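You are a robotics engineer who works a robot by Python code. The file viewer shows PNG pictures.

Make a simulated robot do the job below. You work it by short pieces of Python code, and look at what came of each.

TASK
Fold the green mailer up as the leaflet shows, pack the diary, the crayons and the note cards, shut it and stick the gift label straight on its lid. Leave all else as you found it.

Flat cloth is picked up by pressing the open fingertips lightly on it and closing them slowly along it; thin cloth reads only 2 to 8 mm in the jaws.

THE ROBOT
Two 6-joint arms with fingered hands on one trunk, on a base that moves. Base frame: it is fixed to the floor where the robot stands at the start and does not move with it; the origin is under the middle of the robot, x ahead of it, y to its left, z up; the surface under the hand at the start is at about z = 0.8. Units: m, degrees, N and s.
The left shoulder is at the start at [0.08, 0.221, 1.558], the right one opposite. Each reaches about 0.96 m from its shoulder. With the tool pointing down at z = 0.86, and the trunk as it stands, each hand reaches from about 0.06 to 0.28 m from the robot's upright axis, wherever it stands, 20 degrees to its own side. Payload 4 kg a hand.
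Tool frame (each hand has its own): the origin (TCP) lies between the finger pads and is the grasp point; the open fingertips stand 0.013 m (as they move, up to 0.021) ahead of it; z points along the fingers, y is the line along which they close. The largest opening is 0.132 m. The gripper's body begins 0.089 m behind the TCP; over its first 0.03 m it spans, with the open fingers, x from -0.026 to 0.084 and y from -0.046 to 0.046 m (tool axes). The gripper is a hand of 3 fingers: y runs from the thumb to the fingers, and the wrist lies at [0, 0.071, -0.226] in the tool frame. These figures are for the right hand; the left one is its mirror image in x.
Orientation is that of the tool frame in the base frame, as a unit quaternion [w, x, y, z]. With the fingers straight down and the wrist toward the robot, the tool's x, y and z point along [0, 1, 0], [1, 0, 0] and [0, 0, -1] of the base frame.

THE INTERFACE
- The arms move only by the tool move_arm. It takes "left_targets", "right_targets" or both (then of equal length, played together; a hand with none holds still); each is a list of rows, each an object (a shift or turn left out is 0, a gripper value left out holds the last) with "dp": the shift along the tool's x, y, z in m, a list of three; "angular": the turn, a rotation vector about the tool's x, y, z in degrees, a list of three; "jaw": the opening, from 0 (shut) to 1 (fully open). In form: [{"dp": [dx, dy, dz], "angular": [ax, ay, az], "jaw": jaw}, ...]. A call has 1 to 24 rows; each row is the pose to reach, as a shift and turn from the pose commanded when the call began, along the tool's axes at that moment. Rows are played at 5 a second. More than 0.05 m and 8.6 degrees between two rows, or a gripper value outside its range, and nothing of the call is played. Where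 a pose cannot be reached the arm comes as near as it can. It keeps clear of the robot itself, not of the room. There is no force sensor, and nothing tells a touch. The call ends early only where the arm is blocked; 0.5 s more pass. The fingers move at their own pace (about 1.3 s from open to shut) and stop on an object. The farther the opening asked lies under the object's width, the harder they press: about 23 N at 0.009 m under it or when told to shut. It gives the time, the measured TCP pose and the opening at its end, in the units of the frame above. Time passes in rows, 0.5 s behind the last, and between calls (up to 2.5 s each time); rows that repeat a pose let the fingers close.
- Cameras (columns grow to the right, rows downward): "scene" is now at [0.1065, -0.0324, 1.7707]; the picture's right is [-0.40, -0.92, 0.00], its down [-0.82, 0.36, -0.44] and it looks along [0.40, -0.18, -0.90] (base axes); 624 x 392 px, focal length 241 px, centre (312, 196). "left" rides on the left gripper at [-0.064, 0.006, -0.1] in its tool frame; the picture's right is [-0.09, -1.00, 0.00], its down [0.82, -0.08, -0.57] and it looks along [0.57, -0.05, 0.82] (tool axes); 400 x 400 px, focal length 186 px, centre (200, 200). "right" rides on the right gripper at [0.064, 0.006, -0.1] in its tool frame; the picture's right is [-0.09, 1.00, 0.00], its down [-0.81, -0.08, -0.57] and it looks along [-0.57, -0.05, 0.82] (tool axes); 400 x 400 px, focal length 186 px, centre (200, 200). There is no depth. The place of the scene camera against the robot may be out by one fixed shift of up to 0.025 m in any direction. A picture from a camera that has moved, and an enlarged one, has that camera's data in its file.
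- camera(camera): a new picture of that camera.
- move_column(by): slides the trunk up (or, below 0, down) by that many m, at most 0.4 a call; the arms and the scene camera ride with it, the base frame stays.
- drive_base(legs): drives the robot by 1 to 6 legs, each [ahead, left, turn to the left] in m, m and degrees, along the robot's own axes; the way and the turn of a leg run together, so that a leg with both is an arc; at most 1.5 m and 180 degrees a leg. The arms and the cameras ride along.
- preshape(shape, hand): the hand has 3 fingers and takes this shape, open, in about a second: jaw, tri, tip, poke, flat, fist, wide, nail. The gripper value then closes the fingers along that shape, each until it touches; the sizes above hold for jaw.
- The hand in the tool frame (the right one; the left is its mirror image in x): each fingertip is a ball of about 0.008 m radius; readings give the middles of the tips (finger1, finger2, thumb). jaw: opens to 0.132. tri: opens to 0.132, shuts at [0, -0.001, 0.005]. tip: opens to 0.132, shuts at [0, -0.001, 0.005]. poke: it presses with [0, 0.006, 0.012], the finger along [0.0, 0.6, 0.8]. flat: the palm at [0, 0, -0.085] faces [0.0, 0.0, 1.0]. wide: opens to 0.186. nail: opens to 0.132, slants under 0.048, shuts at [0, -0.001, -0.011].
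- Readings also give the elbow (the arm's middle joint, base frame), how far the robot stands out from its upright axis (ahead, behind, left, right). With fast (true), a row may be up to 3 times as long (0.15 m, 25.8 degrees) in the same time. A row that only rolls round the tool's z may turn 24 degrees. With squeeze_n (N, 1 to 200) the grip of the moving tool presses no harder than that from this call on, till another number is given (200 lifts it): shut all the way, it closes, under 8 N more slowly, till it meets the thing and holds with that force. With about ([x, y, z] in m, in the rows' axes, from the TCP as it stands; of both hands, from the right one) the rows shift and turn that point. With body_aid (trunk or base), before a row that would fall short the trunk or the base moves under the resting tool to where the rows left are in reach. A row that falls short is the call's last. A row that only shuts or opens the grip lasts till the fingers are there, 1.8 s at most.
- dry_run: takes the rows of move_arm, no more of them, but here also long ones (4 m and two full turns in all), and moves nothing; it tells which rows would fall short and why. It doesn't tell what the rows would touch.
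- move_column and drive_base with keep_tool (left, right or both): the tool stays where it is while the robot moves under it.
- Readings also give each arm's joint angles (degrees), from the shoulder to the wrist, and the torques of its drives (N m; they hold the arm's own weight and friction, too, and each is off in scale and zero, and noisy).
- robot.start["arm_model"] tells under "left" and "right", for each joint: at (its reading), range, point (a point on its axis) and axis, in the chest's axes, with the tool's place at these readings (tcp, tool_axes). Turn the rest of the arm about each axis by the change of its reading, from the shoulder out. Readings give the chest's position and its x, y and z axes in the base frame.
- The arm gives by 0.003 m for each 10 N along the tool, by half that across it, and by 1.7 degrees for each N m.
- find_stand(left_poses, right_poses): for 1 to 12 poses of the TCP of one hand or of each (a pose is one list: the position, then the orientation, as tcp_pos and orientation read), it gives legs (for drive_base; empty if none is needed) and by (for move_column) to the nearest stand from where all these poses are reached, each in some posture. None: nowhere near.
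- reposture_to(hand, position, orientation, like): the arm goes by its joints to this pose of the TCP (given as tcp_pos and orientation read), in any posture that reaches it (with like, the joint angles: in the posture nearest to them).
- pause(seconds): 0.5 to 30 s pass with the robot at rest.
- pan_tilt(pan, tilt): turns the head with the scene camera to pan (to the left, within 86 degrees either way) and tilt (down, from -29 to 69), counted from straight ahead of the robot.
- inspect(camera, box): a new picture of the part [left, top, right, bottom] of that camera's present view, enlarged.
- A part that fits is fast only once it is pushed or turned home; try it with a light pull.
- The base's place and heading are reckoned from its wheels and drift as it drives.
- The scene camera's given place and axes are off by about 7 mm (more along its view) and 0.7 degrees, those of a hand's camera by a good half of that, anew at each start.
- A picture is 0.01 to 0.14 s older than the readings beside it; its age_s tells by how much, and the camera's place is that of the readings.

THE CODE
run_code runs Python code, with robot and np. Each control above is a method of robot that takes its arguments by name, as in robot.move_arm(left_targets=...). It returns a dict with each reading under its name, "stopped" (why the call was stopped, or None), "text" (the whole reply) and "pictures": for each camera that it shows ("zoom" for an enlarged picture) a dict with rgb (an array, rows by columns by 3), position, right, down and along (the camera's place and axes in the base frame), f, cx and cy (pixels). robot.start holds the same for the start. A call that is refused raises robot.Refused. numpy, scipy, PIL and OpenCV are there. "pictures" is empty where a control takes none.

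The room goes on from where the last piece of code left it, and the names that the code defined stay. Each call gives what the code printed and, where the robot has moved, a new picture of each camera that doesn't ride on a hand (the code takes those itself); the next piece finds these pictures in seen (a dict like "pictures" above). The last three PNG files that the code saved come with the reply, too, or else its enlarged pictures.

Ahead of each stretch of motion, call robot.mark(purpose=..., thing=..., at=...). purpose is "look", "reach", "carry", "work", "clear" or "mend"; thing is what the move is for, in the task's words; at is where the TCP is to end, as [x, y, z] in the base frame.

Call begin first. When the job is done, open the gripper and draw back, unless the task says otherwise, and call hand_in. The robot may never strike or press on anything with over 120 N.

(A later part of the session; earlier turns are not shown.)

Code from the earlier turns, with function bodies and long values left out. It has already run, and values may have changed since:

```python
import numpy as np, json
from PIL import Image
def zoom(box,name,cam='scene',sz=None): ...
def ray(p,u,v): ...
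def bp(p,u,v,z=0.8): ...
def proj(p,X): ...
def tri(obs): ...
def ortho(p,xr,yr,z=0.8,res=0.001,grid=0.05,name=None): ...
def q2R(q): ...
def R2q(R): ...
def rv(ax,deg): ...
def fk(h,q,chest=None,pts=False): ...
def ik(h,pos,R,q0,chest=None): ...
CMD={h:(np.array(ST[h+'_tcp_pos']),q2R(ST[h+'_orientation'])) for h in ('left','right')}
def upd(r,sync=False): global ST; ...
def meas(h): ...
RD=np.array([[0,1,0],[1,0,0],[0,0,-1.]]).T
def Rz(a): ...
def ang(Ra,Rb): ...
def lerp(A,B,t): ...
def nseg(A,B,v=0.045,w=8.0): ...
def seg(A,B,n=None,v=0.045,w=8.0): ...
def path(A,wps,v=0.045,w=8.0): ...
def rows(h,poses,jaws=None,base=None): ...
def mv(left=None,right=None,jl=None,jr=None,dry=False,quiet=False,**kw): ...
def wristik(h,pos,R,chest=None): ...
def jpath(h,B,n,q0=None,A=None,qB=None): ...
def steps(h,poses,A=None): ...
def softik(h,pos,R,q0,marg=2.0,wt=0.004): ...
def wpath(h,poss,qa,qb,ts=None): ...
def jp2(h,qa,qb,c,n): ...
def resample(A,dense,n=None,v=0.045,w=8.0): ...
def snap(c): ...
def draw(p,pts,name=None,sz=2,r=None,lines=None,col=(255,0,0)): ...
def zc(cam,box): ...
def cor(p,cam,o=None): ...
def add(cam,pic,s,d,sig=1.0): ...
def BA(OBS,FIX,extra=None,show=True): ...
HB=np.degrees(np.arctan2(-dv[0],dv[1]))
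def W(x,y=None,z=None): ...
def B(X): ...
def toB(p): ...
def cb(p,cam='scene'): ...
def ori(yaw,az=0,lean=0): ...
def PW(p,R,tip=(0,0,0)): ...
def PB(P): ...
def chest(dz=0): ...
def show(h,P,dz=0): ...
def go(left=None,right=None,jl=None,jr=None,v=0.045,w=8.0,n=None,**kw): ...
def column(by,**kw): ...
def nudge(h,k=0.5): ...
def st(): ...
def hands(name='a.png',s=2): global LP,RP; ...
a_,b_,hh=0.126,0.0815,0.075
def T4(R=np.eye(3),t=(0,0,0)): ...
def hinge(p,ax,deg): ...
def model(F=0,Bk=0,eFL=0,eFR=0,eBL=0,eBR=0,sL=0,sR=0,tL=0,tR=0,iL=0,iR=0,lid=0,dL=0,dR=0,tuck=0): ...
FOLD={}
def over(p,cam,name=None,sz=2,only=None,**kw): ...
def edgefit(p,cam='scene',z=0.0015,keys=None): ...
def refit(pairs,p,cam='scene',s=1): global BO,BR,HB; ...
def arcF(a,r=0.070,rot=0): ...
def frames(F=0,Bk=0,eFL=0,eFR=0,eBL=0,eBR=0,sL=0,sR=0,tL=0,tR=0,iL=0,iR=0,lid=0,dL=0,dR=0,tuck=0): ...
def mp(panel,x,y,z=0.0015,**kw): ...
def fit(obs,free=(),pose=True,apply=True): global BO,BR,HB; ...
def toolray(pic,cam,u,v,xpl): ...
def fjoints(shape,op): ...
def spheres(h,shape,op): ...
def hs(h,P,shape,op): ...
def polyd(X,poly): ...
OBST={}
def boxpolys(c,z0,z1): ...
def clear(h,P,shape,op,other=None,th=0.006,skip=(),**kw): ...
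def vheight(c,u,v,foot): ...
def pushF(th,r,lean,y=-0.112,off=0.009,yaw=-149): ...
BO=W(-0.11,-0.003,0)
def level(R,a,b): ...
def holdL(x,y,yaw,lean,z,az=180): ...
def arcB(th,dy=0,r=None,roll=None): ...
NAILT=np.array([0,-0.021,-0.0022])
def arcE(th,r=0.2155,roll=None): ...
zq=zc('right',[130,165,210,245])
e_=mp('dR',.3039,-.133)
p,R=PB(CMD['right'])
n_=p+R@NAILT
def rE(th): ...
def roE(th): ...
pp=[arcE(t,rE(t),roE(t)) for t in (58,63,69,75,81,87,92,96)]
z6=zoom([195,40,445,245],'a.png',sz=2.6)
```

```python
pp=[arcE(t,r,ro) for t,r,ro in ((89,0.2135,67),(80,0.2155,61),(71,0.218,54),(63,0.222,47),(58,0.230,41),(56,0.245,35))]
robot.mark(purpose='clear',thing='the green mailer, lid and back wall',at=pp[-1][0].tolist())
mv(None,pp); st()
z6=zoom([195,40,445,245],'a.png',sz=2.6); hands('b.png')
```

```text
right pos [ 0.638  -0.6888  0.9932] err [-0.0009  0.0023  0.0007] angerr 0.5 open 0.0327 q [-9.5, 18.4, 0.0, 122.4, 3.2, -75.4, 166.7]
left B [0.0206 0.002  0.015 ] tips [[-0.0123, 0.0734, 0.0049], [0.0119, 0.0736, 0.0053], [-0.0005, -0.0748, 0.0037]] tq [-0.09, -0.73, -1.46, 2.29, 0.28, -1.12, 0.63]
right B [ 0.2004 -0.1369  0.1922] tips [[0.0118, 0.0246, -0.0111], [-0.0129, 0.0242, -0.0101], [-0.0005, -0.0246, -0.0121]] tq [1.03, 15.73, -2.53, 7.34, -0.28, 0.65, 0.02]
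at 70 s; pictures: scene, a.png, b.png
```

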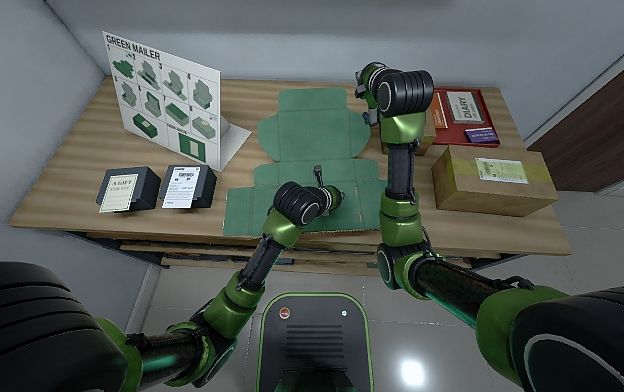

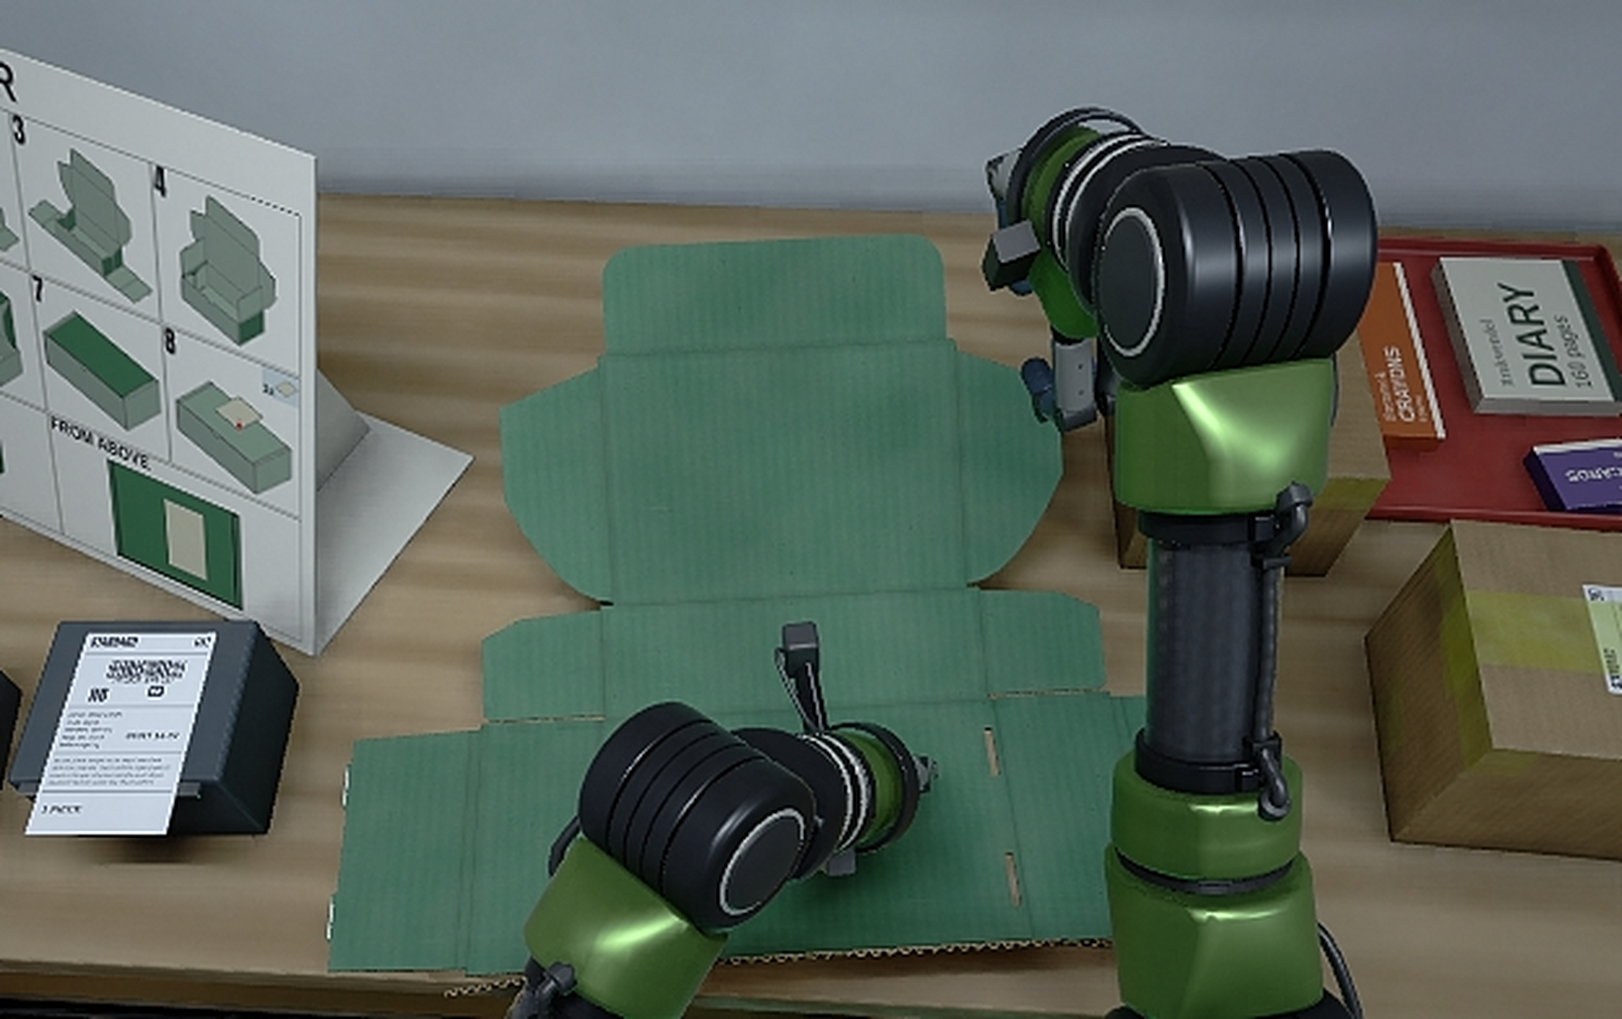

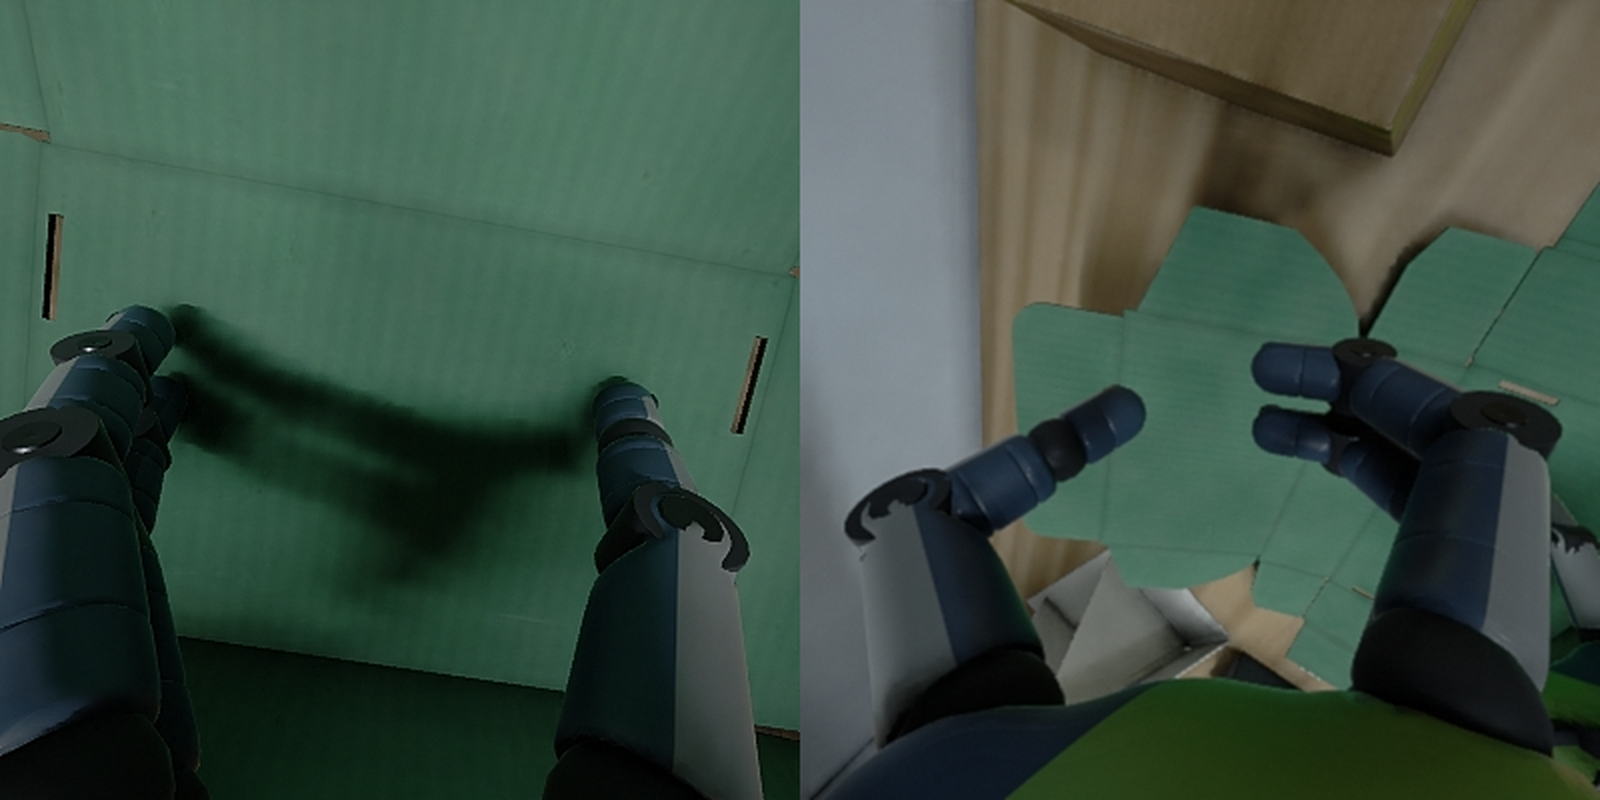

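```python
FOLD.update(Bk=22,lid=5)
fit([(z6,'scene',2.6,[('base',-.027,-.1195,1010,854),('base',.06,-.1195,988,730),('iL',.0765,.281,355,742),('iL',-.0765,.281,329,971),('dL',.288,.181,501,408),('lid',.3167,.1145,598,357),('lid',.3167,-.1145,952,339),('eBL',.139,.2,482,642),('eBR',.139,-.2,1100,607)]),
     (RP,'right',2,[('dR',.288,-.181,395,207),('dR',.226,-.181,495,229),('eBR',.139,-.2,648,228),('lid',.3167,-.1145,325,311),('base',.06,-.1195,701,385),('sR',.0825,-.202,738,249)])],['Bk','lid','dR','eBR'])
```

```text
shift [ 0.     -0.     -0.0992] {'Bk': np.float64(18.0), 'lid': np.float64(13.8), 'dR': np.float64(1.2), 'eBR': np.float64(4.3)} res mm [-2.1  0.6 -1.4  0.2  1.  -0.3  0.4  0.8 -1.8  0.1  0.7  0.5  0.9  1.7  0.8 -0.5 -1.6  0.  -2.3 -0.9  0.9  0.2  0.9 -0.1 -0.3  1.2 -2.6 -1.9  2.3
 -1.7]
BO [ 0.444  -0.5431  0.801 ] -2.648812388396119
at 70 s; pictures: none, as the robot has not moved
```

```python
FOLD.update(dR=0,eBR=2)
F2n=np.array([-0.012,0.0245,-0.011])
def earB(e,w,r,d,s=-1,off=0.0095):
    e=np.radians(e); w=np.radians(w); er=np.array([np.cos(w),0,np.sin(w)]); n=np.array([-np.sin(w),0,np.cos(w)]); sv=np.array([0,s,0.])
    return np.array([b_,s*0.1233,0.001])+r*er+d*(np.cos(e)*sv+np.sin(e)*n)+off*(np.sin(e)*sv-np.cos(e)*n)
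def ori2(yaw,lx,ly):
    """lx: wrist leaned toward the robot; ly: wrist leaned to the left"""
    return rv([0,-1,0],lx)@rv([-1,0,0],ly)@Rz(yaw)@RD
oth=('left',meas('left'),'jaw',0.132)
seqB=[(np.array([0.140,-0.216,0.05]),2,18,-112,10,-8),(np.array([0.140,-0.213,0.0125]),2,18,-110,6,-9),(np.array([0.137,-0.200,0.0105]),2,18,-110,6,-9),(np.array([0.135,-0.189,0.0105]),3,19,-110,6,-9)]
for e,w,r,d,yaw,lx,ly in ((12,23,0.052,0.064,-108,10,-10),(28,26,0.046,0.062,-104,14,-11),(48,25,0.040,0.061,-100,17,-12),(70,22,0.036,0.061,-98,17,-13),(92,19,0.034,0.060,-96,16,-15),(114,15,0.032,0.059,-95,14,-18),(134,11,0.031,0.058,-95,11,-20),(150,7,0.030,0.057,-95,8,-20),(163,3,0.030,0.056,-95,5,-16),(173,1,0.030,0.056,-95,3,-12)):
    seqB.append((earB(e,w,r,d),e,w,yaw,lx,ly))
ppB=[]
for p,e,w,yaw,lx,ly in seqB:
    P_=PW(p,ori2(yaw,lx,ly),F2n); ppB.append(P_); print(e,p,clear('right',P_,'nail',0.033,oth,eBR=e,Bk=w,th=0.004)); show('right',P_,0.16)
```

```text
2 [ 0.14  -0.216  0.05 ] ['!carton1-f1tip 11']
right [ 0.1614 -0.1964  0.0453] [[10, 14, 78, 50, -81, 93], [10, 14, 78, -130, 81, -87]]
2 [ 0.14   -0.213   0.0125] ['dR-thmid -11', 'dR-thdist -10', '!carton1-cam 5']
right [ 0.1604 -0.1926  0.0067] [[9, 18, 67, 51, -80, 89], [9, 18, 67, -129, 80, -91]]
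2 [ 0.137  -0.2     0.0105] ['eBR-f2dist 2', 'eBR-f2tip 3', 'dR-thmid -11', 'dR-thdist -10', '!carton1-cam 3', 'table-f2tip 2']
right [ 0.1574 -0.1796  0.0047] [[8, 17, 68, 51, -79, 90], [8, 17, 68, -129, 79, -90]]
3 [ 0.135  -0.189   0.0105] ['lid-thmid 4', 'eBR-f2dist -3', 'eBR-f2mid -1', 'eBR-f2tip 4', 'dR-thmid -11', 'dR-thdist -10', '!carton1-cam 8', 'table-f2tip 2']
right [ 0.1554 -0.1686  0.0047] [[7, 16, 69, 51, -78, 91], [7, 16, 69, -129, 78, -89]]
12 [ 0.1278 -0.1879  0.025 ] ['eBR-f2dist -3', 'eBR-thtip -0', 'eBR-f2mid 0', 'dR-thdist -1', 'dR-thtip 2', 'dR-thmid 3']
right [ 0.1478 -0.1667  0.021 ] [[7, 13, 76, 52, -80, 88], [7, 13, 76, -128, 80, -92]]
28 [ 0.1138 -0.1825  0.0398] ['eBR-f2tip 2', 'eBR-f2dist 2']
right [ 0.1325 -0.1599  0.0374] [[8, 9, 83, 54, -82, 84], [8, 9, 83, -126, 82, -96]]
48 [ 0.1013 -0.1712  0.0532] ['eBR-f2tip 2']
right [ 0.1185 -0.1473  0.052 ] [[7, 5, 89, 55, -84, 81], [7, 5, 89, -125, 84, -99]]
70 [ 0.0946 -0.1531  0.0646] ['eBR-f2tip 1']
right [ 0.1109 -0.1286  0.0637] [[5, 4, 92, 56, -85, 82], [5, 4, 92, -124, 85, -98]]
92 [ 0.094  -0.1307  0.0691] ['eBR-f2tip 2', 'eBR-f1tip 4']
right [ 0.1092 -0.1055  0.0686] [[3, 5, 92, 57, -86, 83], [3, 5, 92, -123, 86, -97]]
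114 [ 0.0975 -0.108   0.0651] ['eBR-f2tip 2', 'eBR-f1tip 3']
right [ 0.1119 -0.0824  0.0653] [[1, 6, 88, 59, -86, 84], [1, 6, 88, -121, 86, -96]]
134 [ 0.1027 -0.0898  0.0543] ['eBR-f2tip 1', 'eBR-f1tip 2']
right [ 0.117  -0.0641  0.0547] [[-1, 9, 83, 61, -85, 85], [-1, 9, 83, -119, 85, -95]]
150 [ 0.1068 -0.0787  0.0411] ['eBR-f2tip 1', 'eBR-f1tip 2']
right [ 0.1211 -0.053   0.0407] [[-2, 11, 78, 61, -84, 86], [-2, 11, 78, -119, 84, -94]]
163 [ 0.1101 -0.0725  0.028 ] ['eBR-f2tip 1', 'eBR-f1tip 2']
right [ 0.1245 -0.047   0.0251] [[-5, 13, 74, 56, -82, 88], [-5, 13, 74, -124, 82, -92]]
173 [ 0.1112 -0.0689  0.0178] ['eBR-f2tip 1', 'eBR-f1tip 2']
right [ 0.1256 -0.0437  0.0126] [[-7, 15, 72, 52, -80, 91], [-7, 15, 72, -128, 80, -89]]
at 70 s; pictures: none, as the robot has not moved
```

```python
import inspect as _ins
st()
print(BO,HB,FOLD)
names=[n for n,v in globals().items() if callable(v) and getattr(v,'__module__',None) in ('__main__',None,'builtins') and not n.startswith('_')]
print(names)
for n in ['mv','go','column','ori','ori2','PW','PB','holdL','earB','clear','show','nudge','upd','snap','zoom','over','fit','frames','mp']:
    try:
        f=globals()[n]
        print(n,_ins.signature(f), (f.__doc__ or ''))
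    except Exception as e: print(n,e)
```

```text
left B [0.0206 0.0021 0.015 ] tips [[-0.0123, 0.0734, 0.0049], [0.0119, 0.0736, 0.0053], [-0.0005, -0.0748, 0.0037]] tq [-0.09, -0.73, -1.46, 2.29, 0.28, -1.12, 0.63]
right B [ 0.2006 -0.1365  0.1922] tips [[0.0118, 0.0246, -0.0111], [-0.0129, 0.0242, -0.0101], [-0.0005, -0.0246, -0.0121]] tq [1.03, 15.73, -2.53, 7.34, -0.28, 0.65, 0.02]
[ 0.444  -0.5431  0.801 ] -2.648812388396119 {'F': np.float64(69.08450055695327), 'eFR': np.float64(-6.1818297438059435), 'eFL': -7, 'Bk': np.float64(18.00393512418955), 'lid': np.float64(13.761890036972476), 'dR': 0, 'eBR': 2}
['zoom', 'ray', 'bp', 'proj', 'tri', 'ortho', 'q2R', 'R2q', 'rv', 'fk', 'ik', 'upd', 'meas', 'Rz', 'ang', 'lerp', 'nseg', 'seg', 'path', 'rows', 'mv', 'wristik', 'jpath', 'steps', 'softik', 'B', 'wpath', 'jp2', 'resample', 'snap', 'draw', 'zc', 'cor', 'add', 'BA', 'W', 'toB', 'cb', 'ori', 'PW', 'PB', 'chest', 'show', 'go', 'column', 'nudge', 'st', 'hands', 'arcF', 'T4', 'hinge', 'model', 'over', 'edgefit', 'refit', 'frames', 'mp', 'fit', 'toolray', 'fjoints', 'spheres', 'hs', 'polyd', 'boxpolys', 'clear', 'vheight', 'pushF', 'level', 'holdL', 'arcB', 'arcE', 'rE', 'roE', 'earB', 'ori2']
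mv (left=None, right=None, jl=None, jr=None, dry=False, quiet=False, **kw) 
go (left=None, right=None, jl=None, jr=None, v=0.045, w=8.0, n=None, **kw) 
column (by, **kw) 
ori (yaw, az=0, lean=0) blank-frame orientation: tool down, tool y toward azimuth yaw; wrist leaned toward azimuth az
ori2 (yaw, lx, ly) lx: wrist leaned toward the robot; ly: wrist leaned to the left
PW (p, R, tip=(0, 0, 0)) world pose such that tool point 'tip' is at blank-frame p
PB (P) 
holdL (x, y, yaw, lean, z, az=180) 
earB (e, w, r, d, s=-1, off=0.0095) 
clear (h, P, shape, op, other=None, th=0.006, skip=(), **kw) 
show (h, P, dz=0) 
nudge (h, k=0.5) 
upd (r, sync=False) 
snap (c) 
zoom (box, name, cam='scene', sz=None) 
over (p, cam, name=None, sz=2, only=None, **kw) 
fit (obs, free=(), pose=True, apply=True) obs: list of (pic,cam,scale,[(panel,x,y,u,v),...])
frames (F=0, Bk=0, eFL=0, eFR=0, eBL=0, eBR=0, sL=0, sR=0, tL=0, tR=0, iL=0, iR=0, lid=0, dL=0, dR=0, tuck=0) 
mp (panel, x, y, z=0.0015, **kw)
at 70 s; pictures: none, as the robot has not moved
```

```python
import dis,io
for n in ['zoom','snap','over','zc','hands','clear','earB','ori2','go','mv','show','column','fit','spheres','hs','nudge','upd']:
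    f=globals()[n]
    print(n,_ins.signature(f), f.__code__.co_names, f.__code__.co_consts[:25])
sp=snap('scene')
from PIL import Image
Image.fromarray(sp['rgb']).resize((1248,784)).save('/tmp/full.png')
zp=zoom([195,40,445,245],'/tmp/z1.png')
```

```text
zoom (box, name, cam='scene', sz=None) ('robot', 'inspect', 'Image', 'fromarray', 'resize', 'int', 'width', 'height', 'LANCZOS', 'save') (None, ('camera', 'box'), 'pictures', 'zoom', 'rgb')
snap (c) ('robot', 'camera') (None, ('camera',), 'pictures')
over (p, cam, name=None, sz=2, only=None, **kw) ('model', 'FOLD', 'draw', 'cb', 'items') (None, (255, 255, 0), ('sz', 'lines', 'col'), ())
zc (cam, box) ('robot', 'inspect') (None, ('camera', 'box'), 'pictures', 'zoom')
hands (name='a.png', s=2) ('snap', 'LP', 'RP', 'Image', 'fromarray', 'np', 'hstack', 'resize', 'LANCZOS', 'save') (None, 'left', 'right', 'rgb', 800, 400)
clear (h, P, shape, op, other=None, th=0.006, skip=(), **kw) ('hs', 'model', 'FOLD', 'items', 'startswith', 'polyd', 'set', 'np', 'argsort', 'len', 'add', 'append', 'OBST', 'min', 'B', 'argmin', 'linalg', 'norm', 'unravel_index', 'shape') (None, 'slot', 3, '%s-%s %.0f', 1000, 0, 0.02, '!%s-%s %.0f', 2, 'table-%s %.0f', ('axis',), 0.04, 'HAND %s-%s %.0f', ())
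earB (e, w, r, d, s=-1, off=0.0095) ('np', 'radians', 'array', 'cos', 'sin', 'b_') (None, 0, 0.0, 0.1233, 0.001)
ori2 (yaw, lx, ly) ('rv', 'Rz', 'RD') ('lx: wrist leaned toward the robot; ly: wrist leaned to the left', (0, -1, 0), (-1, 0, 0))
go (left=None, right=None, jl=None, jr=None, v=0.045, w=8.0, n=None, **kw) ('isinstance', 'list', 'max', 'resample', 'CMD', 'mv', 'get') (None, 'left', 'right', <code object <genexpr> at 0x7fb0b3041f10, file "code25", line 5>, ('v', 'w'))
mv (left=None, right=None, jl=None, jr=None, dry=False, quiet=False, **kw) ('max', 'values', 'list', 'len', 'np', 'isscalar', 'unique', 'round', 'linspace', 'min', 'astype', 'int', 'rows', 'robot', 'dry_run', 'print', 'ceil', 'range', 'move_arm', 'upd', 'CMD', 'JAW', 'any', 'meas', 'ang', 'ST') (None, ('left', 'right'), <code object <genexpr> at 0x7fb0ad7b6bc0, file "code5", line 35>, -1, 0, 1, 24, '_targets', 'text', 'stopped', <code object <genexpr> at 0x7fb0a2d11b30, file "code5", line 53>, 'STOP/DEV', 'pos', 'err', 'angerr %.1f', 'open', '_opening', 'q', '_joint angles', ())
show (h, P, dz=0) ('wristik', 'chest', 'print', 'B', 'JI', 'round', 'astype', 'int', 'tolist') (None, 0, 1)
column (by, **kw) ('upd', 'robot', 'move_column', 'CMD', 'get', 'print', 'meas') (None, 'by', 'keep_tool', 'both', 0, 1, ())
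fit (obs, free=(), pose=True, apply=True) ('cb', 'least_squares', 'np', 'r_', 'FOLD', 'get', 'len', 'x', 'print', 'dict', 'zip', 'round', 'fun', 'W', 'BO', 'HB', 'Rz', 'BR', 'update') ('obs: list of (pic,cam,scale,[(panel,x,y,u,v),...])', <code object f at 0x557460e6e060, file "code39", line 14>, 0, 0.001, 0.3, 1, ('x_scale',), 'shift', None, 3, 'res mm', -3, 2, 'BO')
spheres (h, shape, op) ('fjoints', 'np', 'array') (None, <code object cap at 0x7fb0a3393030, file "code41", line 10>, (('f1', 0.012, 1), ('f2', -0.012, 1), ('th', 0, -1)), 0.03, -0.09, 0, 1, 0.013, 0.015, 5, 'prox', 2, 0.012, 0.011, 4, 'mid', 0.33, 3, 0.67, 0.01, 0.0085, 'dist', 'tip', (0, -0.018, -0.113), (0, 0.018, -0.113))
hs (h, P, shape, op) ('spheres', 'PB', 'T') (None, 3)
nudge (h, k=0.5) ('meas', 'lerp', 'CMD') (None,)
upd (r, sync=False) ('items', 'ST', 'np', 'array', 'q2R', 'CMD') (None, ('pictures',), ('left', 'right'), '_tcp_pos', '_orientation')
at 70 s; pictures: full.png, z1.png
```

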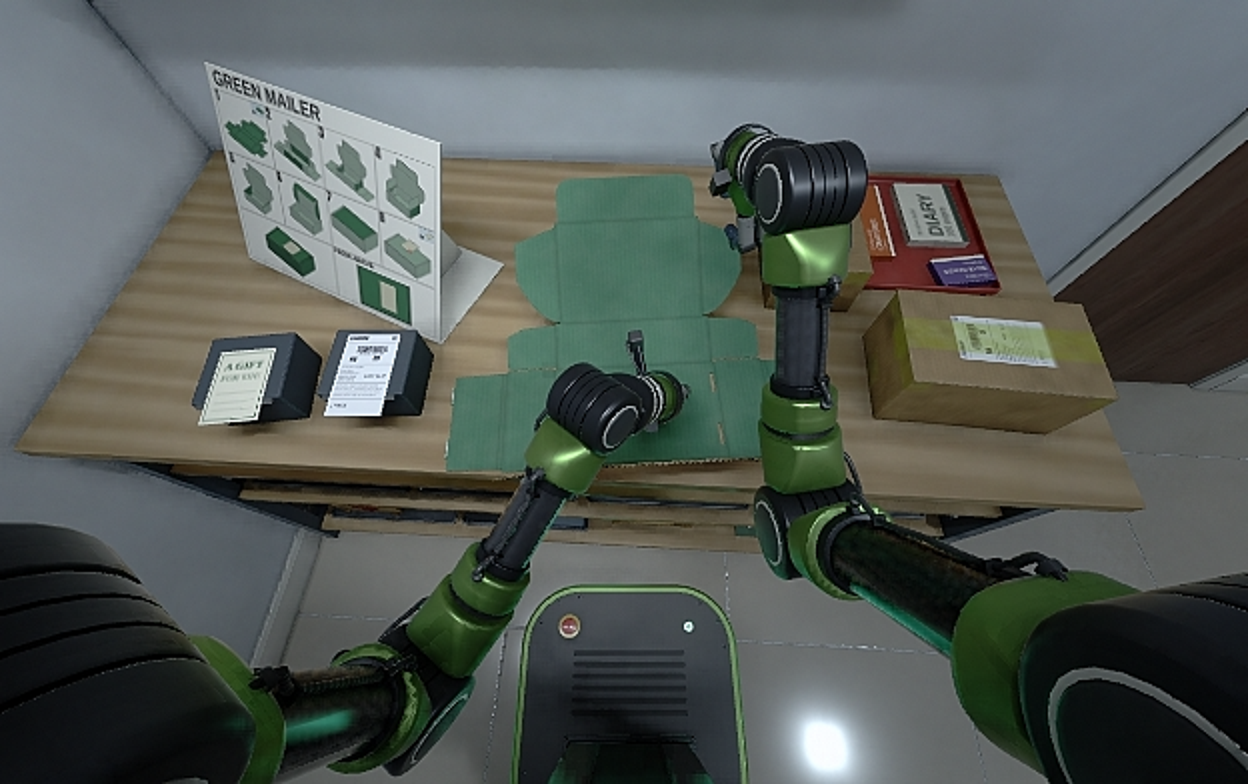

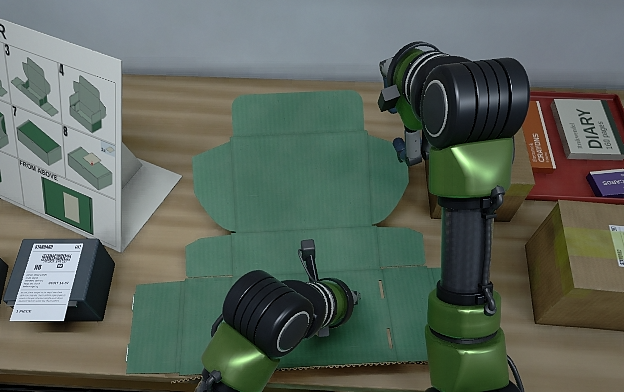

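```python
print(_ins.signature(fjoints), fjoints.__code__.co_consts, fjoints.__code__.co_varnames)
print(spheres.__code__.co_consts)
for shp,op in [('jaw',0.132),('jaw',0.06),('jaw',0.0),('nail',0.033)]:
    print(shp,op,fjoints(shp,op) if fjoints.__code__.co_argcount==2 else None)
S=spheres('right','nail',0.033)
for s in S: 
    print(s)
print(OBST)
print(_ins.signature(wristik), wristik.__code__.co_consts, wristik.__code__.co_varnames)
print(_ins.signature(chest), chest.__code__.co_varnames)
m=model()
for k,v in m.items(): print(k, np.round(np.array(v),4).tolist())
```

```text
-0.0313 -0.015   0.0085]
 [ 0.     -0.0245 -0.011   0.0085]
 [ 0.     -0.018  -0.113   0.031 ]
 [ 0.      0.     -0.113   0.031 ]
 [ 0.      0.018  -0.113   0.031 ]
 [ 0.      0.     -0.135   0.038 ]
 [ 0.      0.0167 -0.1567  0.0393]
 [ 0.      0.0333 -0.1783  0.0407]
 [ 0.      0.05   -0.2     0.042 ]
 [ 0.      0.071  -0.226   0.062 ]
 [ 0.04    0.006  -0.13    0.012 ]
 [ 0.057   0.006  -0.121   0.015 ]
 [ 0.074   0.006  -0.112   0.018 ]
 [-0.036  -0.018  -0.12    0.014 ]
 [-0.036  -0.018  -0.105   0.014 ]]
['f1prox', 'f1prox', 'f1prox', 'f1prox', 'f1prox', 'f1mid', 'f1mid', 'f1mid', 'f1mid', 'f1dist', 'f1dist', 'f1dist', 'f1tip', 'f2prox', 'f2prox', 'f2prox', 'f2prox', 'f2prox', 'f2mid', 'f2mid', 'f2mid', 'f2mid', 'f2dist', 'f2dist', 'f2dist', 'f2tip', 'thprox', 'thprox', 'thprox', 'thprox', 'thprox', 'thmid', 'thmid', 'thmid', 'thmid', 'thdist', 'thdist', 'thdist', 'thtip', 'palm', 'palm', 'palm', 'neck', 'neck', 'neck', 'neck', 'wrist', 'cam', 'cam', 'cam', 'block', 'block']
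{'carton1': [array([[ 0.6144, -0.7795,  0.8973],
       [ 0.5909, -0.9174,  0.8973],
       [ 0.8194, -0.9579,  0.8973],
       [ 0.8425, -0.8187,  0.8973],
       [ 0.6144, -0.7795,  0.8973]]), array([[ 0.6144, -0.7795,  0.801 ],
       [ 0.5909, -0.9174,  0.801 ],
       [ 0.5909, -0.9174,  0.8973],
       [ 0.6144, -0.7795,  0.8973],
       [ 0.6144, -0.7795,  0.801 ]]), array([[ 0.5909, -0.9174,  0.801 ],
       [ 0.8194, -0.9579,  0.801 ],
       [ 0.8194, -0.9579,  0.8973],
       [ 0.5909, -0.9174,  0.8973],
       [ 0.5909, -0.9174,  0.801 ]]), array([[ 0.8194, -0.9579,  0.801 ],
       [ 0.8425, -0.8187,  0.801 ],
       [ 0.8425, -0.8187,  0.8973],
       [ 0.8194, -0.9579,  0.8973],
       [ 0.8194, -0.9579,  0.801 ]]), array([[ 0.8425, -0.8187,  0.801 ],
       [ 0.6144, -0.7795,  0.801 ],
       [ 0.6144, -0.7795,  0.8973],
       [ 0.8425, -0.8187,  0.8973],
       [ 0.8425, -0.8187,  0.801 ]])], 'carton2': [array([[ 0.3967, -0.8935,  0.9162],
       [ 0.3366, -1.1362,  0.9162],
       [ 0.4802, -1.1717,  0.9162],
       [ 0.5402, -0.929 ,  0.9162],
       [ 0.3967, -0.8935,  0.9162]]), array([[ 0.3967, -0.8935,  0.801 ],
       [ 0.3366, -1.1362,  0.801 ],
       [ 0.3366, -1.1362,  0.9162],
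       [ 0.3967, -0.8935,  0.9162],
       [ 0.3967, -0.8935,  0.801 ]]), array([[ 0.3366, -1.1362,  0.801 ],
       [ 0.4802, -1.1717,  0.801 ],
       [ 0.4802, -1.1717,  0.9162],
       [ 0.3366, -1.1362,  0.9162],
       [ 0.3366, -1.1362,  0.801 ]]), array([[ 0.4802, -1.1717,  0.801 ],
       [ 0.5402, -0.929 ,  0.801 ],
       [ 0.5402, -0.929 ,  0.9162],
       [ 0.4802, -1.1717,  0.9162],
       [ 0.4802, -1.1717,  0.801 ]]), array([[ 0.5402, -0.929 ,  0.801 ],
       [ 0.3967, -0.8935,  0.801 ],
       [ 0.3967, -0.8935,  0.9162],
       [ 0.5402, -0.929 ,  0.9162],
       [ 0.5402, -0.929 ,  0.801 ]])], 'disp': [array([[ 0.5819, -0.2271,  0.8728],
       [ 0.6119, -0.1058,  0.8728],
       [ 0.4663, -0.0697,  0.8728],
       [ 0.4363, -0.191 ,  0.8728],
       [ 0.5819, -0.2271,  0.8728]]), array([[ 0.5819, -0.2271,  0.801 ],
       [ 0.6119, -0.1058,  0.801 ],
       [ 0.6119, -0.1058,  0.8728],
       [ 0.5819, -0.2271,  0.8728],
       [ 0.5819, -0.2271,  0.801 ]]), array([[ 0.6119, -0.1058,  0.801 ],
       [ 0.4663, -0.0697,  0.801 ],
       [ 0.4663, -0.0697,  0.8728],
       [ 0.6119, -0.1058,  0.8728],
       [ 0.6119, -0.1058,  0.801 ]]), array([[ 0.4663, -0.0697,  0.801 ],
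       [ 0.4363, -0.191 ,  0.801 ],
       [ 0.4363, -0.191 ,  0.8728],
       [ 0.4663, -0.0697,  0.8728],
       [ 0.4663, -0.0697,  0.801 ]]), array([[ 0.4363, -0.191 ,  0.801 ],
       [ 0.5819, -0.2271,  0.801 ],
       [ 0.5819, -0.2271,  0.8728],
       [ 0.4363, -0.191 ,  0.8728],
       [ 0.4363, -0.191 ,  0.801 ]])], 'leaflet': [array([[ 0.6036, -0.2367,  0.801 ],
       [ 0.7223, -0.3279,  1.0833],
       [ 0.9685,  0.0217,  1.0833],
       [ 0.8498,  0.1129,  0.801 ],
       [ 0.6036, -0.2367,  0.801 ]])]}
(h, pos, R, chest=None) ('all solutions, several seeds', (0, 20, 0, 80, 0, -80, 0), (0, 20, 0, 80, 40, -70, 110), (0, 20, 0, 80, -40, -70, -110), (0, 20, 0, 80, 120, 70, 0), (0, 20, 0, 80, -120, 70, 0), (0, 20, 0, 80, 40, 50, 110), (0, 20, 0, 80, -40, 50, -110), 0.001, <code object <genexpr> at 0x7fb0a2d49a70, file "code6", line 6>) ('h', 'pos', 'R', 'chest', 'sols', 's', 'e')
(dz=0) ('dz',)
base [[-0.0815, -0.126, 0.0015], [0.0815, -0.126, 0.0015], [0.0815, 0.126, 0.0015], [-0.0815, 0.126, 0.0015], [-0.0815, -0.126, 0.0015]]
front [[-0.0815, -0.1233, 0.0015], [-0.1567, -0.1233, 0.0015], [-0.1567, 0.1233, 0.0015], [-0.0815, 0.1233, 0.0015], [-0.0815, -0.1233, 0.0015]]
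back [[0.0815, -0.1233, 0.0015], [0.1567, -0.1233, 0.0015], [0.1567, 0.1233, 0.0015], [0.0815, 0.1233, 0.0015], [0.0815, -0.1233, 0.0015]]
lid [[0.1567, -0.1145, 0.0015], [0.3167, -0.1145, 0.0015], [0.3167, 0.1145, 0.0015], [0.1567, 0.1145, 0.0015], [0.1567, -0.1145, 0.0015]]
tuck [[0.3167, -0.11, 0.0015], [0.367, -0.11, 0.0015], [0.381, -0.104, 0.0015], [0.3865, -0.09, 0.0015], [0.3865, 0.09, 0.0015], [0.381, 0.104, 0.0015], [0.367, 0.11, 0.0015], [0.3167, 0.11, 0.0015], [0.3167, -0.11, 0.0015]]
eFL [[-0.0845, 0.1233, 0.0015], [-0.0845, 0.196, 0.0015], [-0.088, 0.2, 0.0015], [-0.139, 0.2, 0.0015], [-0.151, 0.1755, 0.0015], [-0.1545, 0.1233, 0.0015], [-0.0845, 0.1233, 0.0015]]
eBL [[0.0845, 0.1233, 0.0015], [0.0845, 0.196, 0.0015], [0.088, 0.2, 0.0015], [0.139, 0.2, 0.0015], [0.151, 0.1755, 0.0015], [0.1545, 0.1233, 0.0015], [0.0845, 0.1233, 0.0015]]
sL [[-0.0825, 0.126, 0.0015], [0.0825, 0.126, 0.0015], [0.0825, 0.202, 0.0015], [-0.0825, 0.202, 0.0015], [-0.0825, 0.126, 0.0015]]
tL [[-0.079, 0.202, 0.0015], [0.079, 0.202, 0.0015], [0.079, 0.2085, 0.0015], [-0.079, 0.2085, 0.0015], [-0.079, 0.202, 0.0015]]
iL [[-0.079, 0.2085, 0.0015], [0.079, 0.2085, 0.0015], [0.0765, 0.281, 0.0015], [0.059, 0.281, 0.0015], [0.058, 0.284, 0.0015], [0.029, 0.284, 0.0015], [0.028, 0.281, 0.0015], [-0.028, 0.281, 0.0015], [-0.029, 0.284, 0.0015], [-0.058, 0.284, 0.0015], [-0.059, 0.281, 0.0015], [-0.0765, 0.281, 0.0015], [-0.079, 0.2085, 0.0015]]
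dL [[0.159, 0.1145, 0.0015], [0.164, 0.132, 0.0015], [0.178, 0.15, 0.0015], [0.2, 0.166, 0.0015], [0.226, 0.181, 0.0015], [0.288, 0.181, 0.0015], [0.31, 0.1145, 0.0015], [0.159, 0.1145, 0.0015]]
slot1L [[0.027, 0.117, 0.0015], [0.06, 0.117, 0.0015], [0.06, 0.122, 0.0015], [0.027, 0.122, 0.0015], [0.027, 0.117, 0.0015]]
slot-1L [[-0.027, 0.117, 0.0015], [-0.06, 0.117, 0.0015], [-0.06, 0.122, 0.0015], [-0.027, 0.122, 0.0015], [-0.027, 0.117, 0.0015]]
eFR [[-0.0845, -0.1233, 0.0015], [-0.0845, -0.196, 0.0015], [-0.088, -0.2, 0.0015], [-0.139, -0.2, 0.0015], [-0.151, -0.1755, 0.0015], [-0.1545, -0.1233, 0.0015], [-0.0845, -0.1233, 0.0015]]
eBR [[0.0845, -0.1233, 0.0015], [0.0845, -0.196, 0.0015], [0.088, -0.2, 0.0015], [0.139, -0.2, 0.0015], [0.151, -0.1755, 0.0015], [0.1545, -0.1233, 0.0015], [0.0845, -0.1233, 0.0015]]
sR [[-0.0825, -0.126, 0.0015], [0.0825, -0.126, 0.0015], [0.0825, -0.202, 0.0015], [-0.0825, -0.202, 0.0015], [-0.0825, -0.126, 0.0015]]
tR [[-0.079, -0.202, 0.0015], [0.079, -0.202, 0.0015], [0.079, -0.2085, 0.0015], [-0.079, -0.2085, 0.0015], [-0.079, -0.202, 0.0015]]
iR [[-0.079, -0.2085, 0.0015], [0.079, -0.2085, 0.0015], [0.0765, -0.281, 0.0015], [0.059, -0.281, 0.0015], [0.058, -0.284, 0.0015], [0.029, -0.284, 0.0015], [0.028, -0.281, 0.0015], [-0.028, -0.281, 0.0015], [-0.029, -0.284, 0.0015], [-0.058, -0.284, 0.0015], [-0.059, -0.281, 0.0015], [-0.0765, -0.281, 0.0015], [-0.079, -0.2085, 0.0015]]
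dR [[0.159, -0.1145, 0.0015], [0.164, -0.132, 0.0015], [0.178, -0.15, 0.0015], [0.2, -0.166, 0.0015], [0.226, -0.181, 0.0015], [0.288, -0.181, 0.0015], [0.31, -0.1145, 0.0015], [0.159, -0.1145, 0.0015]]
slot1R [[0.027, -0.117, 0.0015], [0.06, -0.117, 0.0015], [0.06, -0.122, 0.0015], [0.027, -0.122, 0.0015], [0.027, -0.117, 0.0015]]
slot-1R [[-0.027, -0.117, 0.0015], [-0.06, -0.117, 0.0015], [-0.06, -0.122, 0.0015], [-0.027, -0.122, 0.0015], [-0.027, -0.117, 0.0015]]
at 70 s; pictures: none, as the robot has not moved
```

```python
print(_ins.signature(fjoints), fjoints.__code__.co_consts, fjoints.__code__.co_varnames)
for shp,op in [('jaw',0.132),('jaw',0.06),('jaw',0.0),('nail',0.033),('nail',0.0),('nail',0.048)]:
    print(shp,op,fjoints(shp,op))
print(np.round(spheres('right','nail',0.033)[0][:13],4))
print(robot.start['text'][:3000])
```

```text
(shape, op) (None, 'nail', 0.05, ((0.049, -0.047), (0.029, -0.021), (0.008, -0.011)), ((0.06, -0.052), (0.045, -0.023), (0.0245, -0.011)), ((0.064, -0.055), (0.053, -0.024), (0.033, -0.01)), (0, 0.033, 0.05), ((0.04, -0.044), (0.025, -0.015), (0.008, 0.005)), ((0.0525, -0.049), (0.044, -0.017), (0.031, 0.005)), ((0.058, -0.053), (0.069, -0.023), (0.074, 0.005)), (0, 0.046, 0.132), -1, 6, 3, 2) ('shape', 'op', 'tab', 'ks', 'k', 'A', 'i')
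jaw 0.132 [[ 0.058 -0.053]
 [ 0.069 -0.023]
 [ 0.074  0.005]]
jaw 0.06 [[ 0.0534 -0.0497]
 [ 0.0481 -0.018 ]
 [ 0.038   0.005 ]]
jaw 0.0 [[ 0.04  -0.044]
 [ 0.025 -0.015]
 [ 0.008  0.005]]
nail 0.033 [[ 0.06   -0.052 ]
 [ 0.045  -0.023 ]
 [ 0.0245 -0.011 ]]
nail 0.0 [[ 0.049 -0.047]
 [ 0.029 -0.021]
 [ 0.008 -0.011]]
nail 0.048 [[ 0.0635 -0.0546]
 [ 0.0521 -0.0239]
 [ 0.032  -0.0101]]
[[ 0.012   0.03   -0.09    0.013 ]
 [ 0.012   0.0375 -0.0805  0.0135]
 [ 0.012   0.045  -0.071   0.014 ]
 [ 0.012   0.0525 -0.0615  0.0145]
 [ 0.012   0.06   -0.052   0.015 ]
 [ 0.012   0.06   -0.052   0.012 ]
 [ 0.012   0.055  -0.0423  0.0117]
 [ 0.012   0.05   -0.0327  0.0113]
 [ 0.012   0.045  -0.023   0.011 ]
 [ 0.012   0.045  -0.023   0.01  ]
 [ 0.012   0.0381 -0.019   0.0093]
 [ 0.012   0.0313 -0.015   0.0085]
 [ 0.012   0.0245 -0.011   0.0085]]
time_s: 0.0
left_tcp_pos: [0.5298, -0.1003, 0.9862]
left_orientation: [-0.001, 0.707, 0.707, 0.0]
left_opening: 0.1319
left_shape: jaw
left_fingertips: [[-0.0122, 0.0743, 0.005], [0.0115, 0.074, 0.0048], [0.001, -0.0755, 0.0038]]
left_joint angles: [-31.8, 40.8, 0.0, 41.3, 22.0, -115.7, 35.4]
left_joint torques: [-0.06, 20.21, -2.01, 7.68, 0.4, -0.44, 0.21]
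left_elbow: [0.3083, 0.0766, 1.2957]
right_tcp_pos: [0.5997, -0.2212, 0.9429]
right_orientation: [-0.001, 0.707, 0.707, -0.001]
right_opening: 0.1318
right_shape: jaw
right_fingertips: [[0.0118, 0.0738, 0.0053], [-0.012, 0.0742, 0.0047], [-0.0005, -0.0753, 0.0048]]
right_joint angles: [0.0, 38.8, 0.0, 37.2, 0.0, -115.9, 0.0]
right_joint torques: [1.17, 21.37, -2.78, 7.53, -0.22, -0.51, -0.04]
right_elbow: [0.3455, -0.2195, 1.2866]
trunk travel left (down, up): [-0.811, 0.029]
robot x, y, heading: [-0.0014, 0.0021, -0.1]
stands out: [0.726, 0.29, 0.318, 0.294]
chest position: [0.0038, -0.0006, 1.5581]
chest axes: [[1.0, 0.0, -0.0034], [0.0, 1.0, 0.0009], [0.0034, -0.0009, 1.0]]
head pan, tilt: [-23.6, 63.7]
at 70 s; pictures: none, as the robot has not moved
```

```python
def earpt(which,e,w,r,wall,off=0.0095):
    """point at offset 'off' on the OUTER side of ear (blank frame). which: 'BR','BL','FR','FL'"""
    sx=1 if which[0]=='B' else -1; sy=1 if which[1]=='L' else -1
    a=np.radians(wall); e=np.radians(e)
    u=np.array([sx*np.cos(a),0,np.sin(a)]); n=np.array([-sx*np.sin(a),0,np.cos(a)]); o=np.array([0,sy,0.])
    h=np.array([sx*b_,sy*0.1233,0.001])
    d=o*np.cos(e)+n*np.sin(e); t=-o*np.sin(e)+n*np.cos(e)
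    return h+u*w+d*r-t*off
def ball(shape,op,which,h='right'):
    j=fjoints(shape,op)[2]; s=1 if h=='right' else -1
    return np.array({'f1':(0.012*s,j[0],j[1]),'f2':(-0.012*s,j[0],j[1]),'th':(0,-j[0],j[1]),'ff':(0,j[0],j[1])}[which])
op=0.044; F2=ball('nail',op,'f2'); print(F2)
OL=('left',CMD['left'],'jaw',0.132)
seq=[ # p(f2), yaw,lx,ly, e, wall
 ((0.135,-0.222,0.060),-100,20,-20,2,18),
 ((0.134,-0.214,0.0105),-92,20,-23,2,18),
 ((0.134,-0.200,0.0100),-92,20,-23,2,18),
 ((0.134,-0.191,0.0110),-92,20,-23,4,19)]
for e,wall,r,ly,lx in [(15,22,0.066,-23,20),(35,26,0.064,-22,20),(60,25,0.062,-18,18),(90,18,0.062,-14,14),(115,13,0.062,-10,10),(140,8,0.062,-8,6),(160,4,0.062,-6,4),(172,2,0.062,-6,2)]:
    seq.append((tuple(earpt('BR',e,0.049,r,wall)),-92,lx,ly,e,wall))
for p,yaw,lx,ly,e,wall in seq:
    P=PW(p,ori2(yaw,lx,ly),F2)
    print(np.round(p,3),e,wall,clear('right',P,'nail',op,other=OL,th=0.008,eBR=e,Bk=wall))
    for dz in (0,0.16): show('right',P,dz)
```

```text
[-0.012   0.03   -0.0104]
[ 0.135 -0.222  0.06 ] 2 18 ['!carton1-f1mid 15']
right [ 0.1511 -0.1927  0.0655] [[15, 16, 100, 67, -102, 96], [15, 16, 100, -113, 102, -84]]
right [ 0.1511 -0.1927  0.0655] [[15, 13, 78, 64, -91, 72], [15, 13, 78, -116, 91, -108]]
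[ 0.134 -0.214  0.01 ] 2 18 ['eBR-thtip 6', '!carton1-f1mid 14', '!carton2-wrist 18', 'table-f2tip 2']
right [ 0.1456 -0.1827  0.0169] [[15, 15, 93, 68, -104, 82], [15, 15, 93, -112, 104, -98]]
right [ 0.1456 -0.1827  0.0169] [[15, 16, 65, 64, -93, 57], [15, 16, 65, -116, 93, -123]]
[ 0.134 -0.2    0.01 ] 2 18 ['eBR-f2tip 2', 'eBR-f2dist 4', 'eBR-thtip 6', '!carton1-f1mid 16', 'table-f2tip 2']
right [ 0.1456 -0.1687  0.0164] [[14, 14, 94, 68, -103, 83], [14, 14, 94, -112, 103, -97]]
right [ 0.1456 -0.1687  0.0164] [[14, 15, 66, 65, -91, 58], [14, 15, 66, -115, 91, -122]]
[ 0.134 -0.191  0.011] 4 19 ['eBR-f2dist 3', 'eBR-f2tip 4', 'eBR-thtip 6', '!carton1-f1prox 18', 'table-f2tip 3']
right [ 0.1456 -0.1597  0.0174] [[13, 14, 95, 68, -102, 84], [13, 14, 95, -112, 102, -96]]
right [ 0.1456 -0.1597  0.0174] [[13, 14, 67, 65, -91, 59], [13, 14, 67, -115, 91, -121]]
[ 0.124 -0.19   0.027] 15 22 ['eBR-f2tip 2', 'eBR-f2dist 2', 'eBR-f1tip 6']
right [ 0.1355 -0.1583  0.033 ] [[13, 13, 99, 68, -103, 87], [13, 13, 99, -112, 103, -93]]
right [ 0.1355 -0.1583  0.033 ] [[13, 12, 73, 65, -92, 62], [13, 12, 73, -115, 92, -118]]
[ 0.113 -0.181  0.048] 35 26 ['eBR-f2tip 2', 'eBR-f2dist 5', 'eBR-f1tip 6']
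right [ 0.1246 -0.1499  0.0543] [[12, 12, 104, 68, -104, 91], [12, 12, 104, -112, 104, -89]]
right [ 0.1246 -0.1499  0.0543] [[12, 9, 81, 64, -93, 67], [12, 9, 81, -116, 93, -113]]
[ 0.105 -0.163  0.066] 60 25 ['eBR-f2tip 2', 'eBR-f1tip 4', 'eBR-f2dist 7']
right [ 0.1178 -0.1312  0.0694] [[8, 12, 109, 63, -104, 98], [8, 12, 109, -117, 104, -82]]
right [ 0.1178 -0.1312  0.0694] [[8, 7, 88, 60, -91, 75], [8, 7, 88, -120, 91, -105]]
[ 0.109 -0.133  0.075] 90 18 ['eBR-f2tip 1', 'eBR-f1tip 4']
right [ 0.1223 -0.1016  0.0755] [[2, 14, 109, 58, -104, 105], [2, 14, 109, -122, 104, -75]]
right [ 0.1223 -0.1016  0.0755] [[2, 8, 89, 55, -89, 83], [2, 8, 89, -125, 89, -97]]
[ 0.116 -0.106  0.071] 115 13 ['eBR-f2tip 2', 'eBR-f1tip 4']
right [ 0.1294 -0.0748  0.068 ] [[-4, 17, 106, 52, -103, 109], [-4, 17, 106, -128, 103, -71]]
right [ 0.1294 -0.0748  0.068 ] [[-4, 11, 86, 50, -87, 90], [-4, 11, 86, -130, 87, -90]]
[ 0.123 -0.082  0.054] 140 8 ['eBR-f2tip 2', 'eBR-f1tip 3']
right [ 0.1371 -0.0512  0.0497] [[-7, 19, 100, 49, -102, 112], [-7, 19, 100, -131, 102, -68]]
right [ 0.1371 -0.0512  0.0497] [[-7, 15, 79, 48, -84, 93], [-7, 15, 79, -132, 84, -87]]
[ 0.128 -0.068  0.034] 160 4 ['eBR-f2tip 2', 'eBR-f1tip 4', 'eBR-f2dist 7']
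right [ 0.1418 -0.0378  0.0282] [[-10, 20, 95, 46, -100, 111], [-10, 20, 95, -134, 100, -69]]
right [ 0.1418 -0.0378  0.0282] [[-10, 17, 73, 46, -81, 93], [-10, 17, 73, -134, 81, -87]]
[ 0.13  -0.063  0.021] 172 2 ['eBR-f2tip 2', 'eBR-f1tip 4', 'eBR-f2dist 6']
right [ 0.1431 -0.0327  0.014 ] [[-10, 21, 92, 46, -99, 111], [-10, 21, 92, -134, 99, -69]]
right [ 0.1431 -0.0327  0.014 ] [[-10, 19, 67, 46, -80, 93], [-10, 19, 67, -134, 80, -87]]
at 70 s; pictures: none, as the robot has not moved
```

```python
op=0.044; F2=ball('nail',op,'f2')
P1=PW((0.136,-0.226,0.090),ori2(-108,20,-17),F2)
P2=PW((0.134,-0.216,0.024),ori2(-92,20,-23),F2)
pp=resample([CMD['right'],P1,P2],v=0.045,w=8.0) if False else None
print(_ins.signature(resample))
for t in np.linspace(0,1,7):
    P=lerp(CMD['right'],P1,t); print(clear('right',P,'nail',op,other=OL,th=0.02))
for t in np.linspace(0,1,4):
    P=lerp(P1,P2,t); print(clear('right',P,'nail',op,other=OL,th=0.012))
r=go(right=[P1,P2],jr=op/0.132,dry=True)
```

```text
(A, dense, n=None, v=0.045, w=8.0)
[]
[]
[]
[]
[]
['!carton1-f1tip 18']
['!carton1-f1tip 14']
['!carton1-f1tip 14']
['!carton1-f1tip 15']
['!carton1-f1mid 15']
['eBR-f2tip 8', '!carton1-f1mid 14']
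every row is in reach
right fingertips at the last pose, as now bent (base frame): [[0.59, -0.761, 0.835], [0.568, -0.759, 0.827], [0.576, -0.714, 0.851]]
at 70 s; pictures: scene
```

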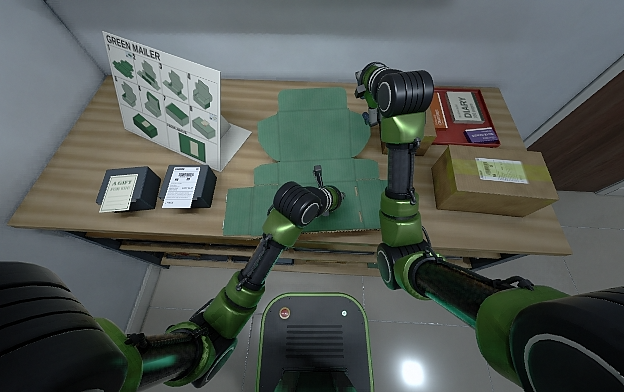

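```python
robot.mark(purpose='reach',thing='right back ear of the green mailer',at=[float(v) for v in P2[0]])
r=go(right=[P1,P2],jr=op/0.132)
st()
hands('/tmp/h.png')
over(RP,'right','/tmp/ro.png',sz=2)
```

```text
right pos [ 0.5806 -0.7329  0.8322] err [-0.0002  0.0015  0.0008] angerr 0.5 open 0.0438 q [15.3, 14.5, 0.0, 96.2, 68.9, -104.8, 84.5]
left B [0.0205 0.002  0.0153] tips [[-0.0123, 0.0734, 0.0049], [0.0117, 0.0739, 0.0064], [-0.0005, -0.0748, 0.0037]] tq [-0.42, -0.13, -1.1, 1.52, 0.09, -1.21, 0.68]
right B [ 0.1453 -0.1832  0.0312] tips [[0.0115, 0.0302, -0.0104], [-0.0122, 0.029, -0.011], [0.0, -0.0311, -0.0127]] tq [0.7, 15.31, -2.2, 8.49, 0.47, 0.16, -0.07]
at 72 s; pictures: scene, h.png, ro.png
```

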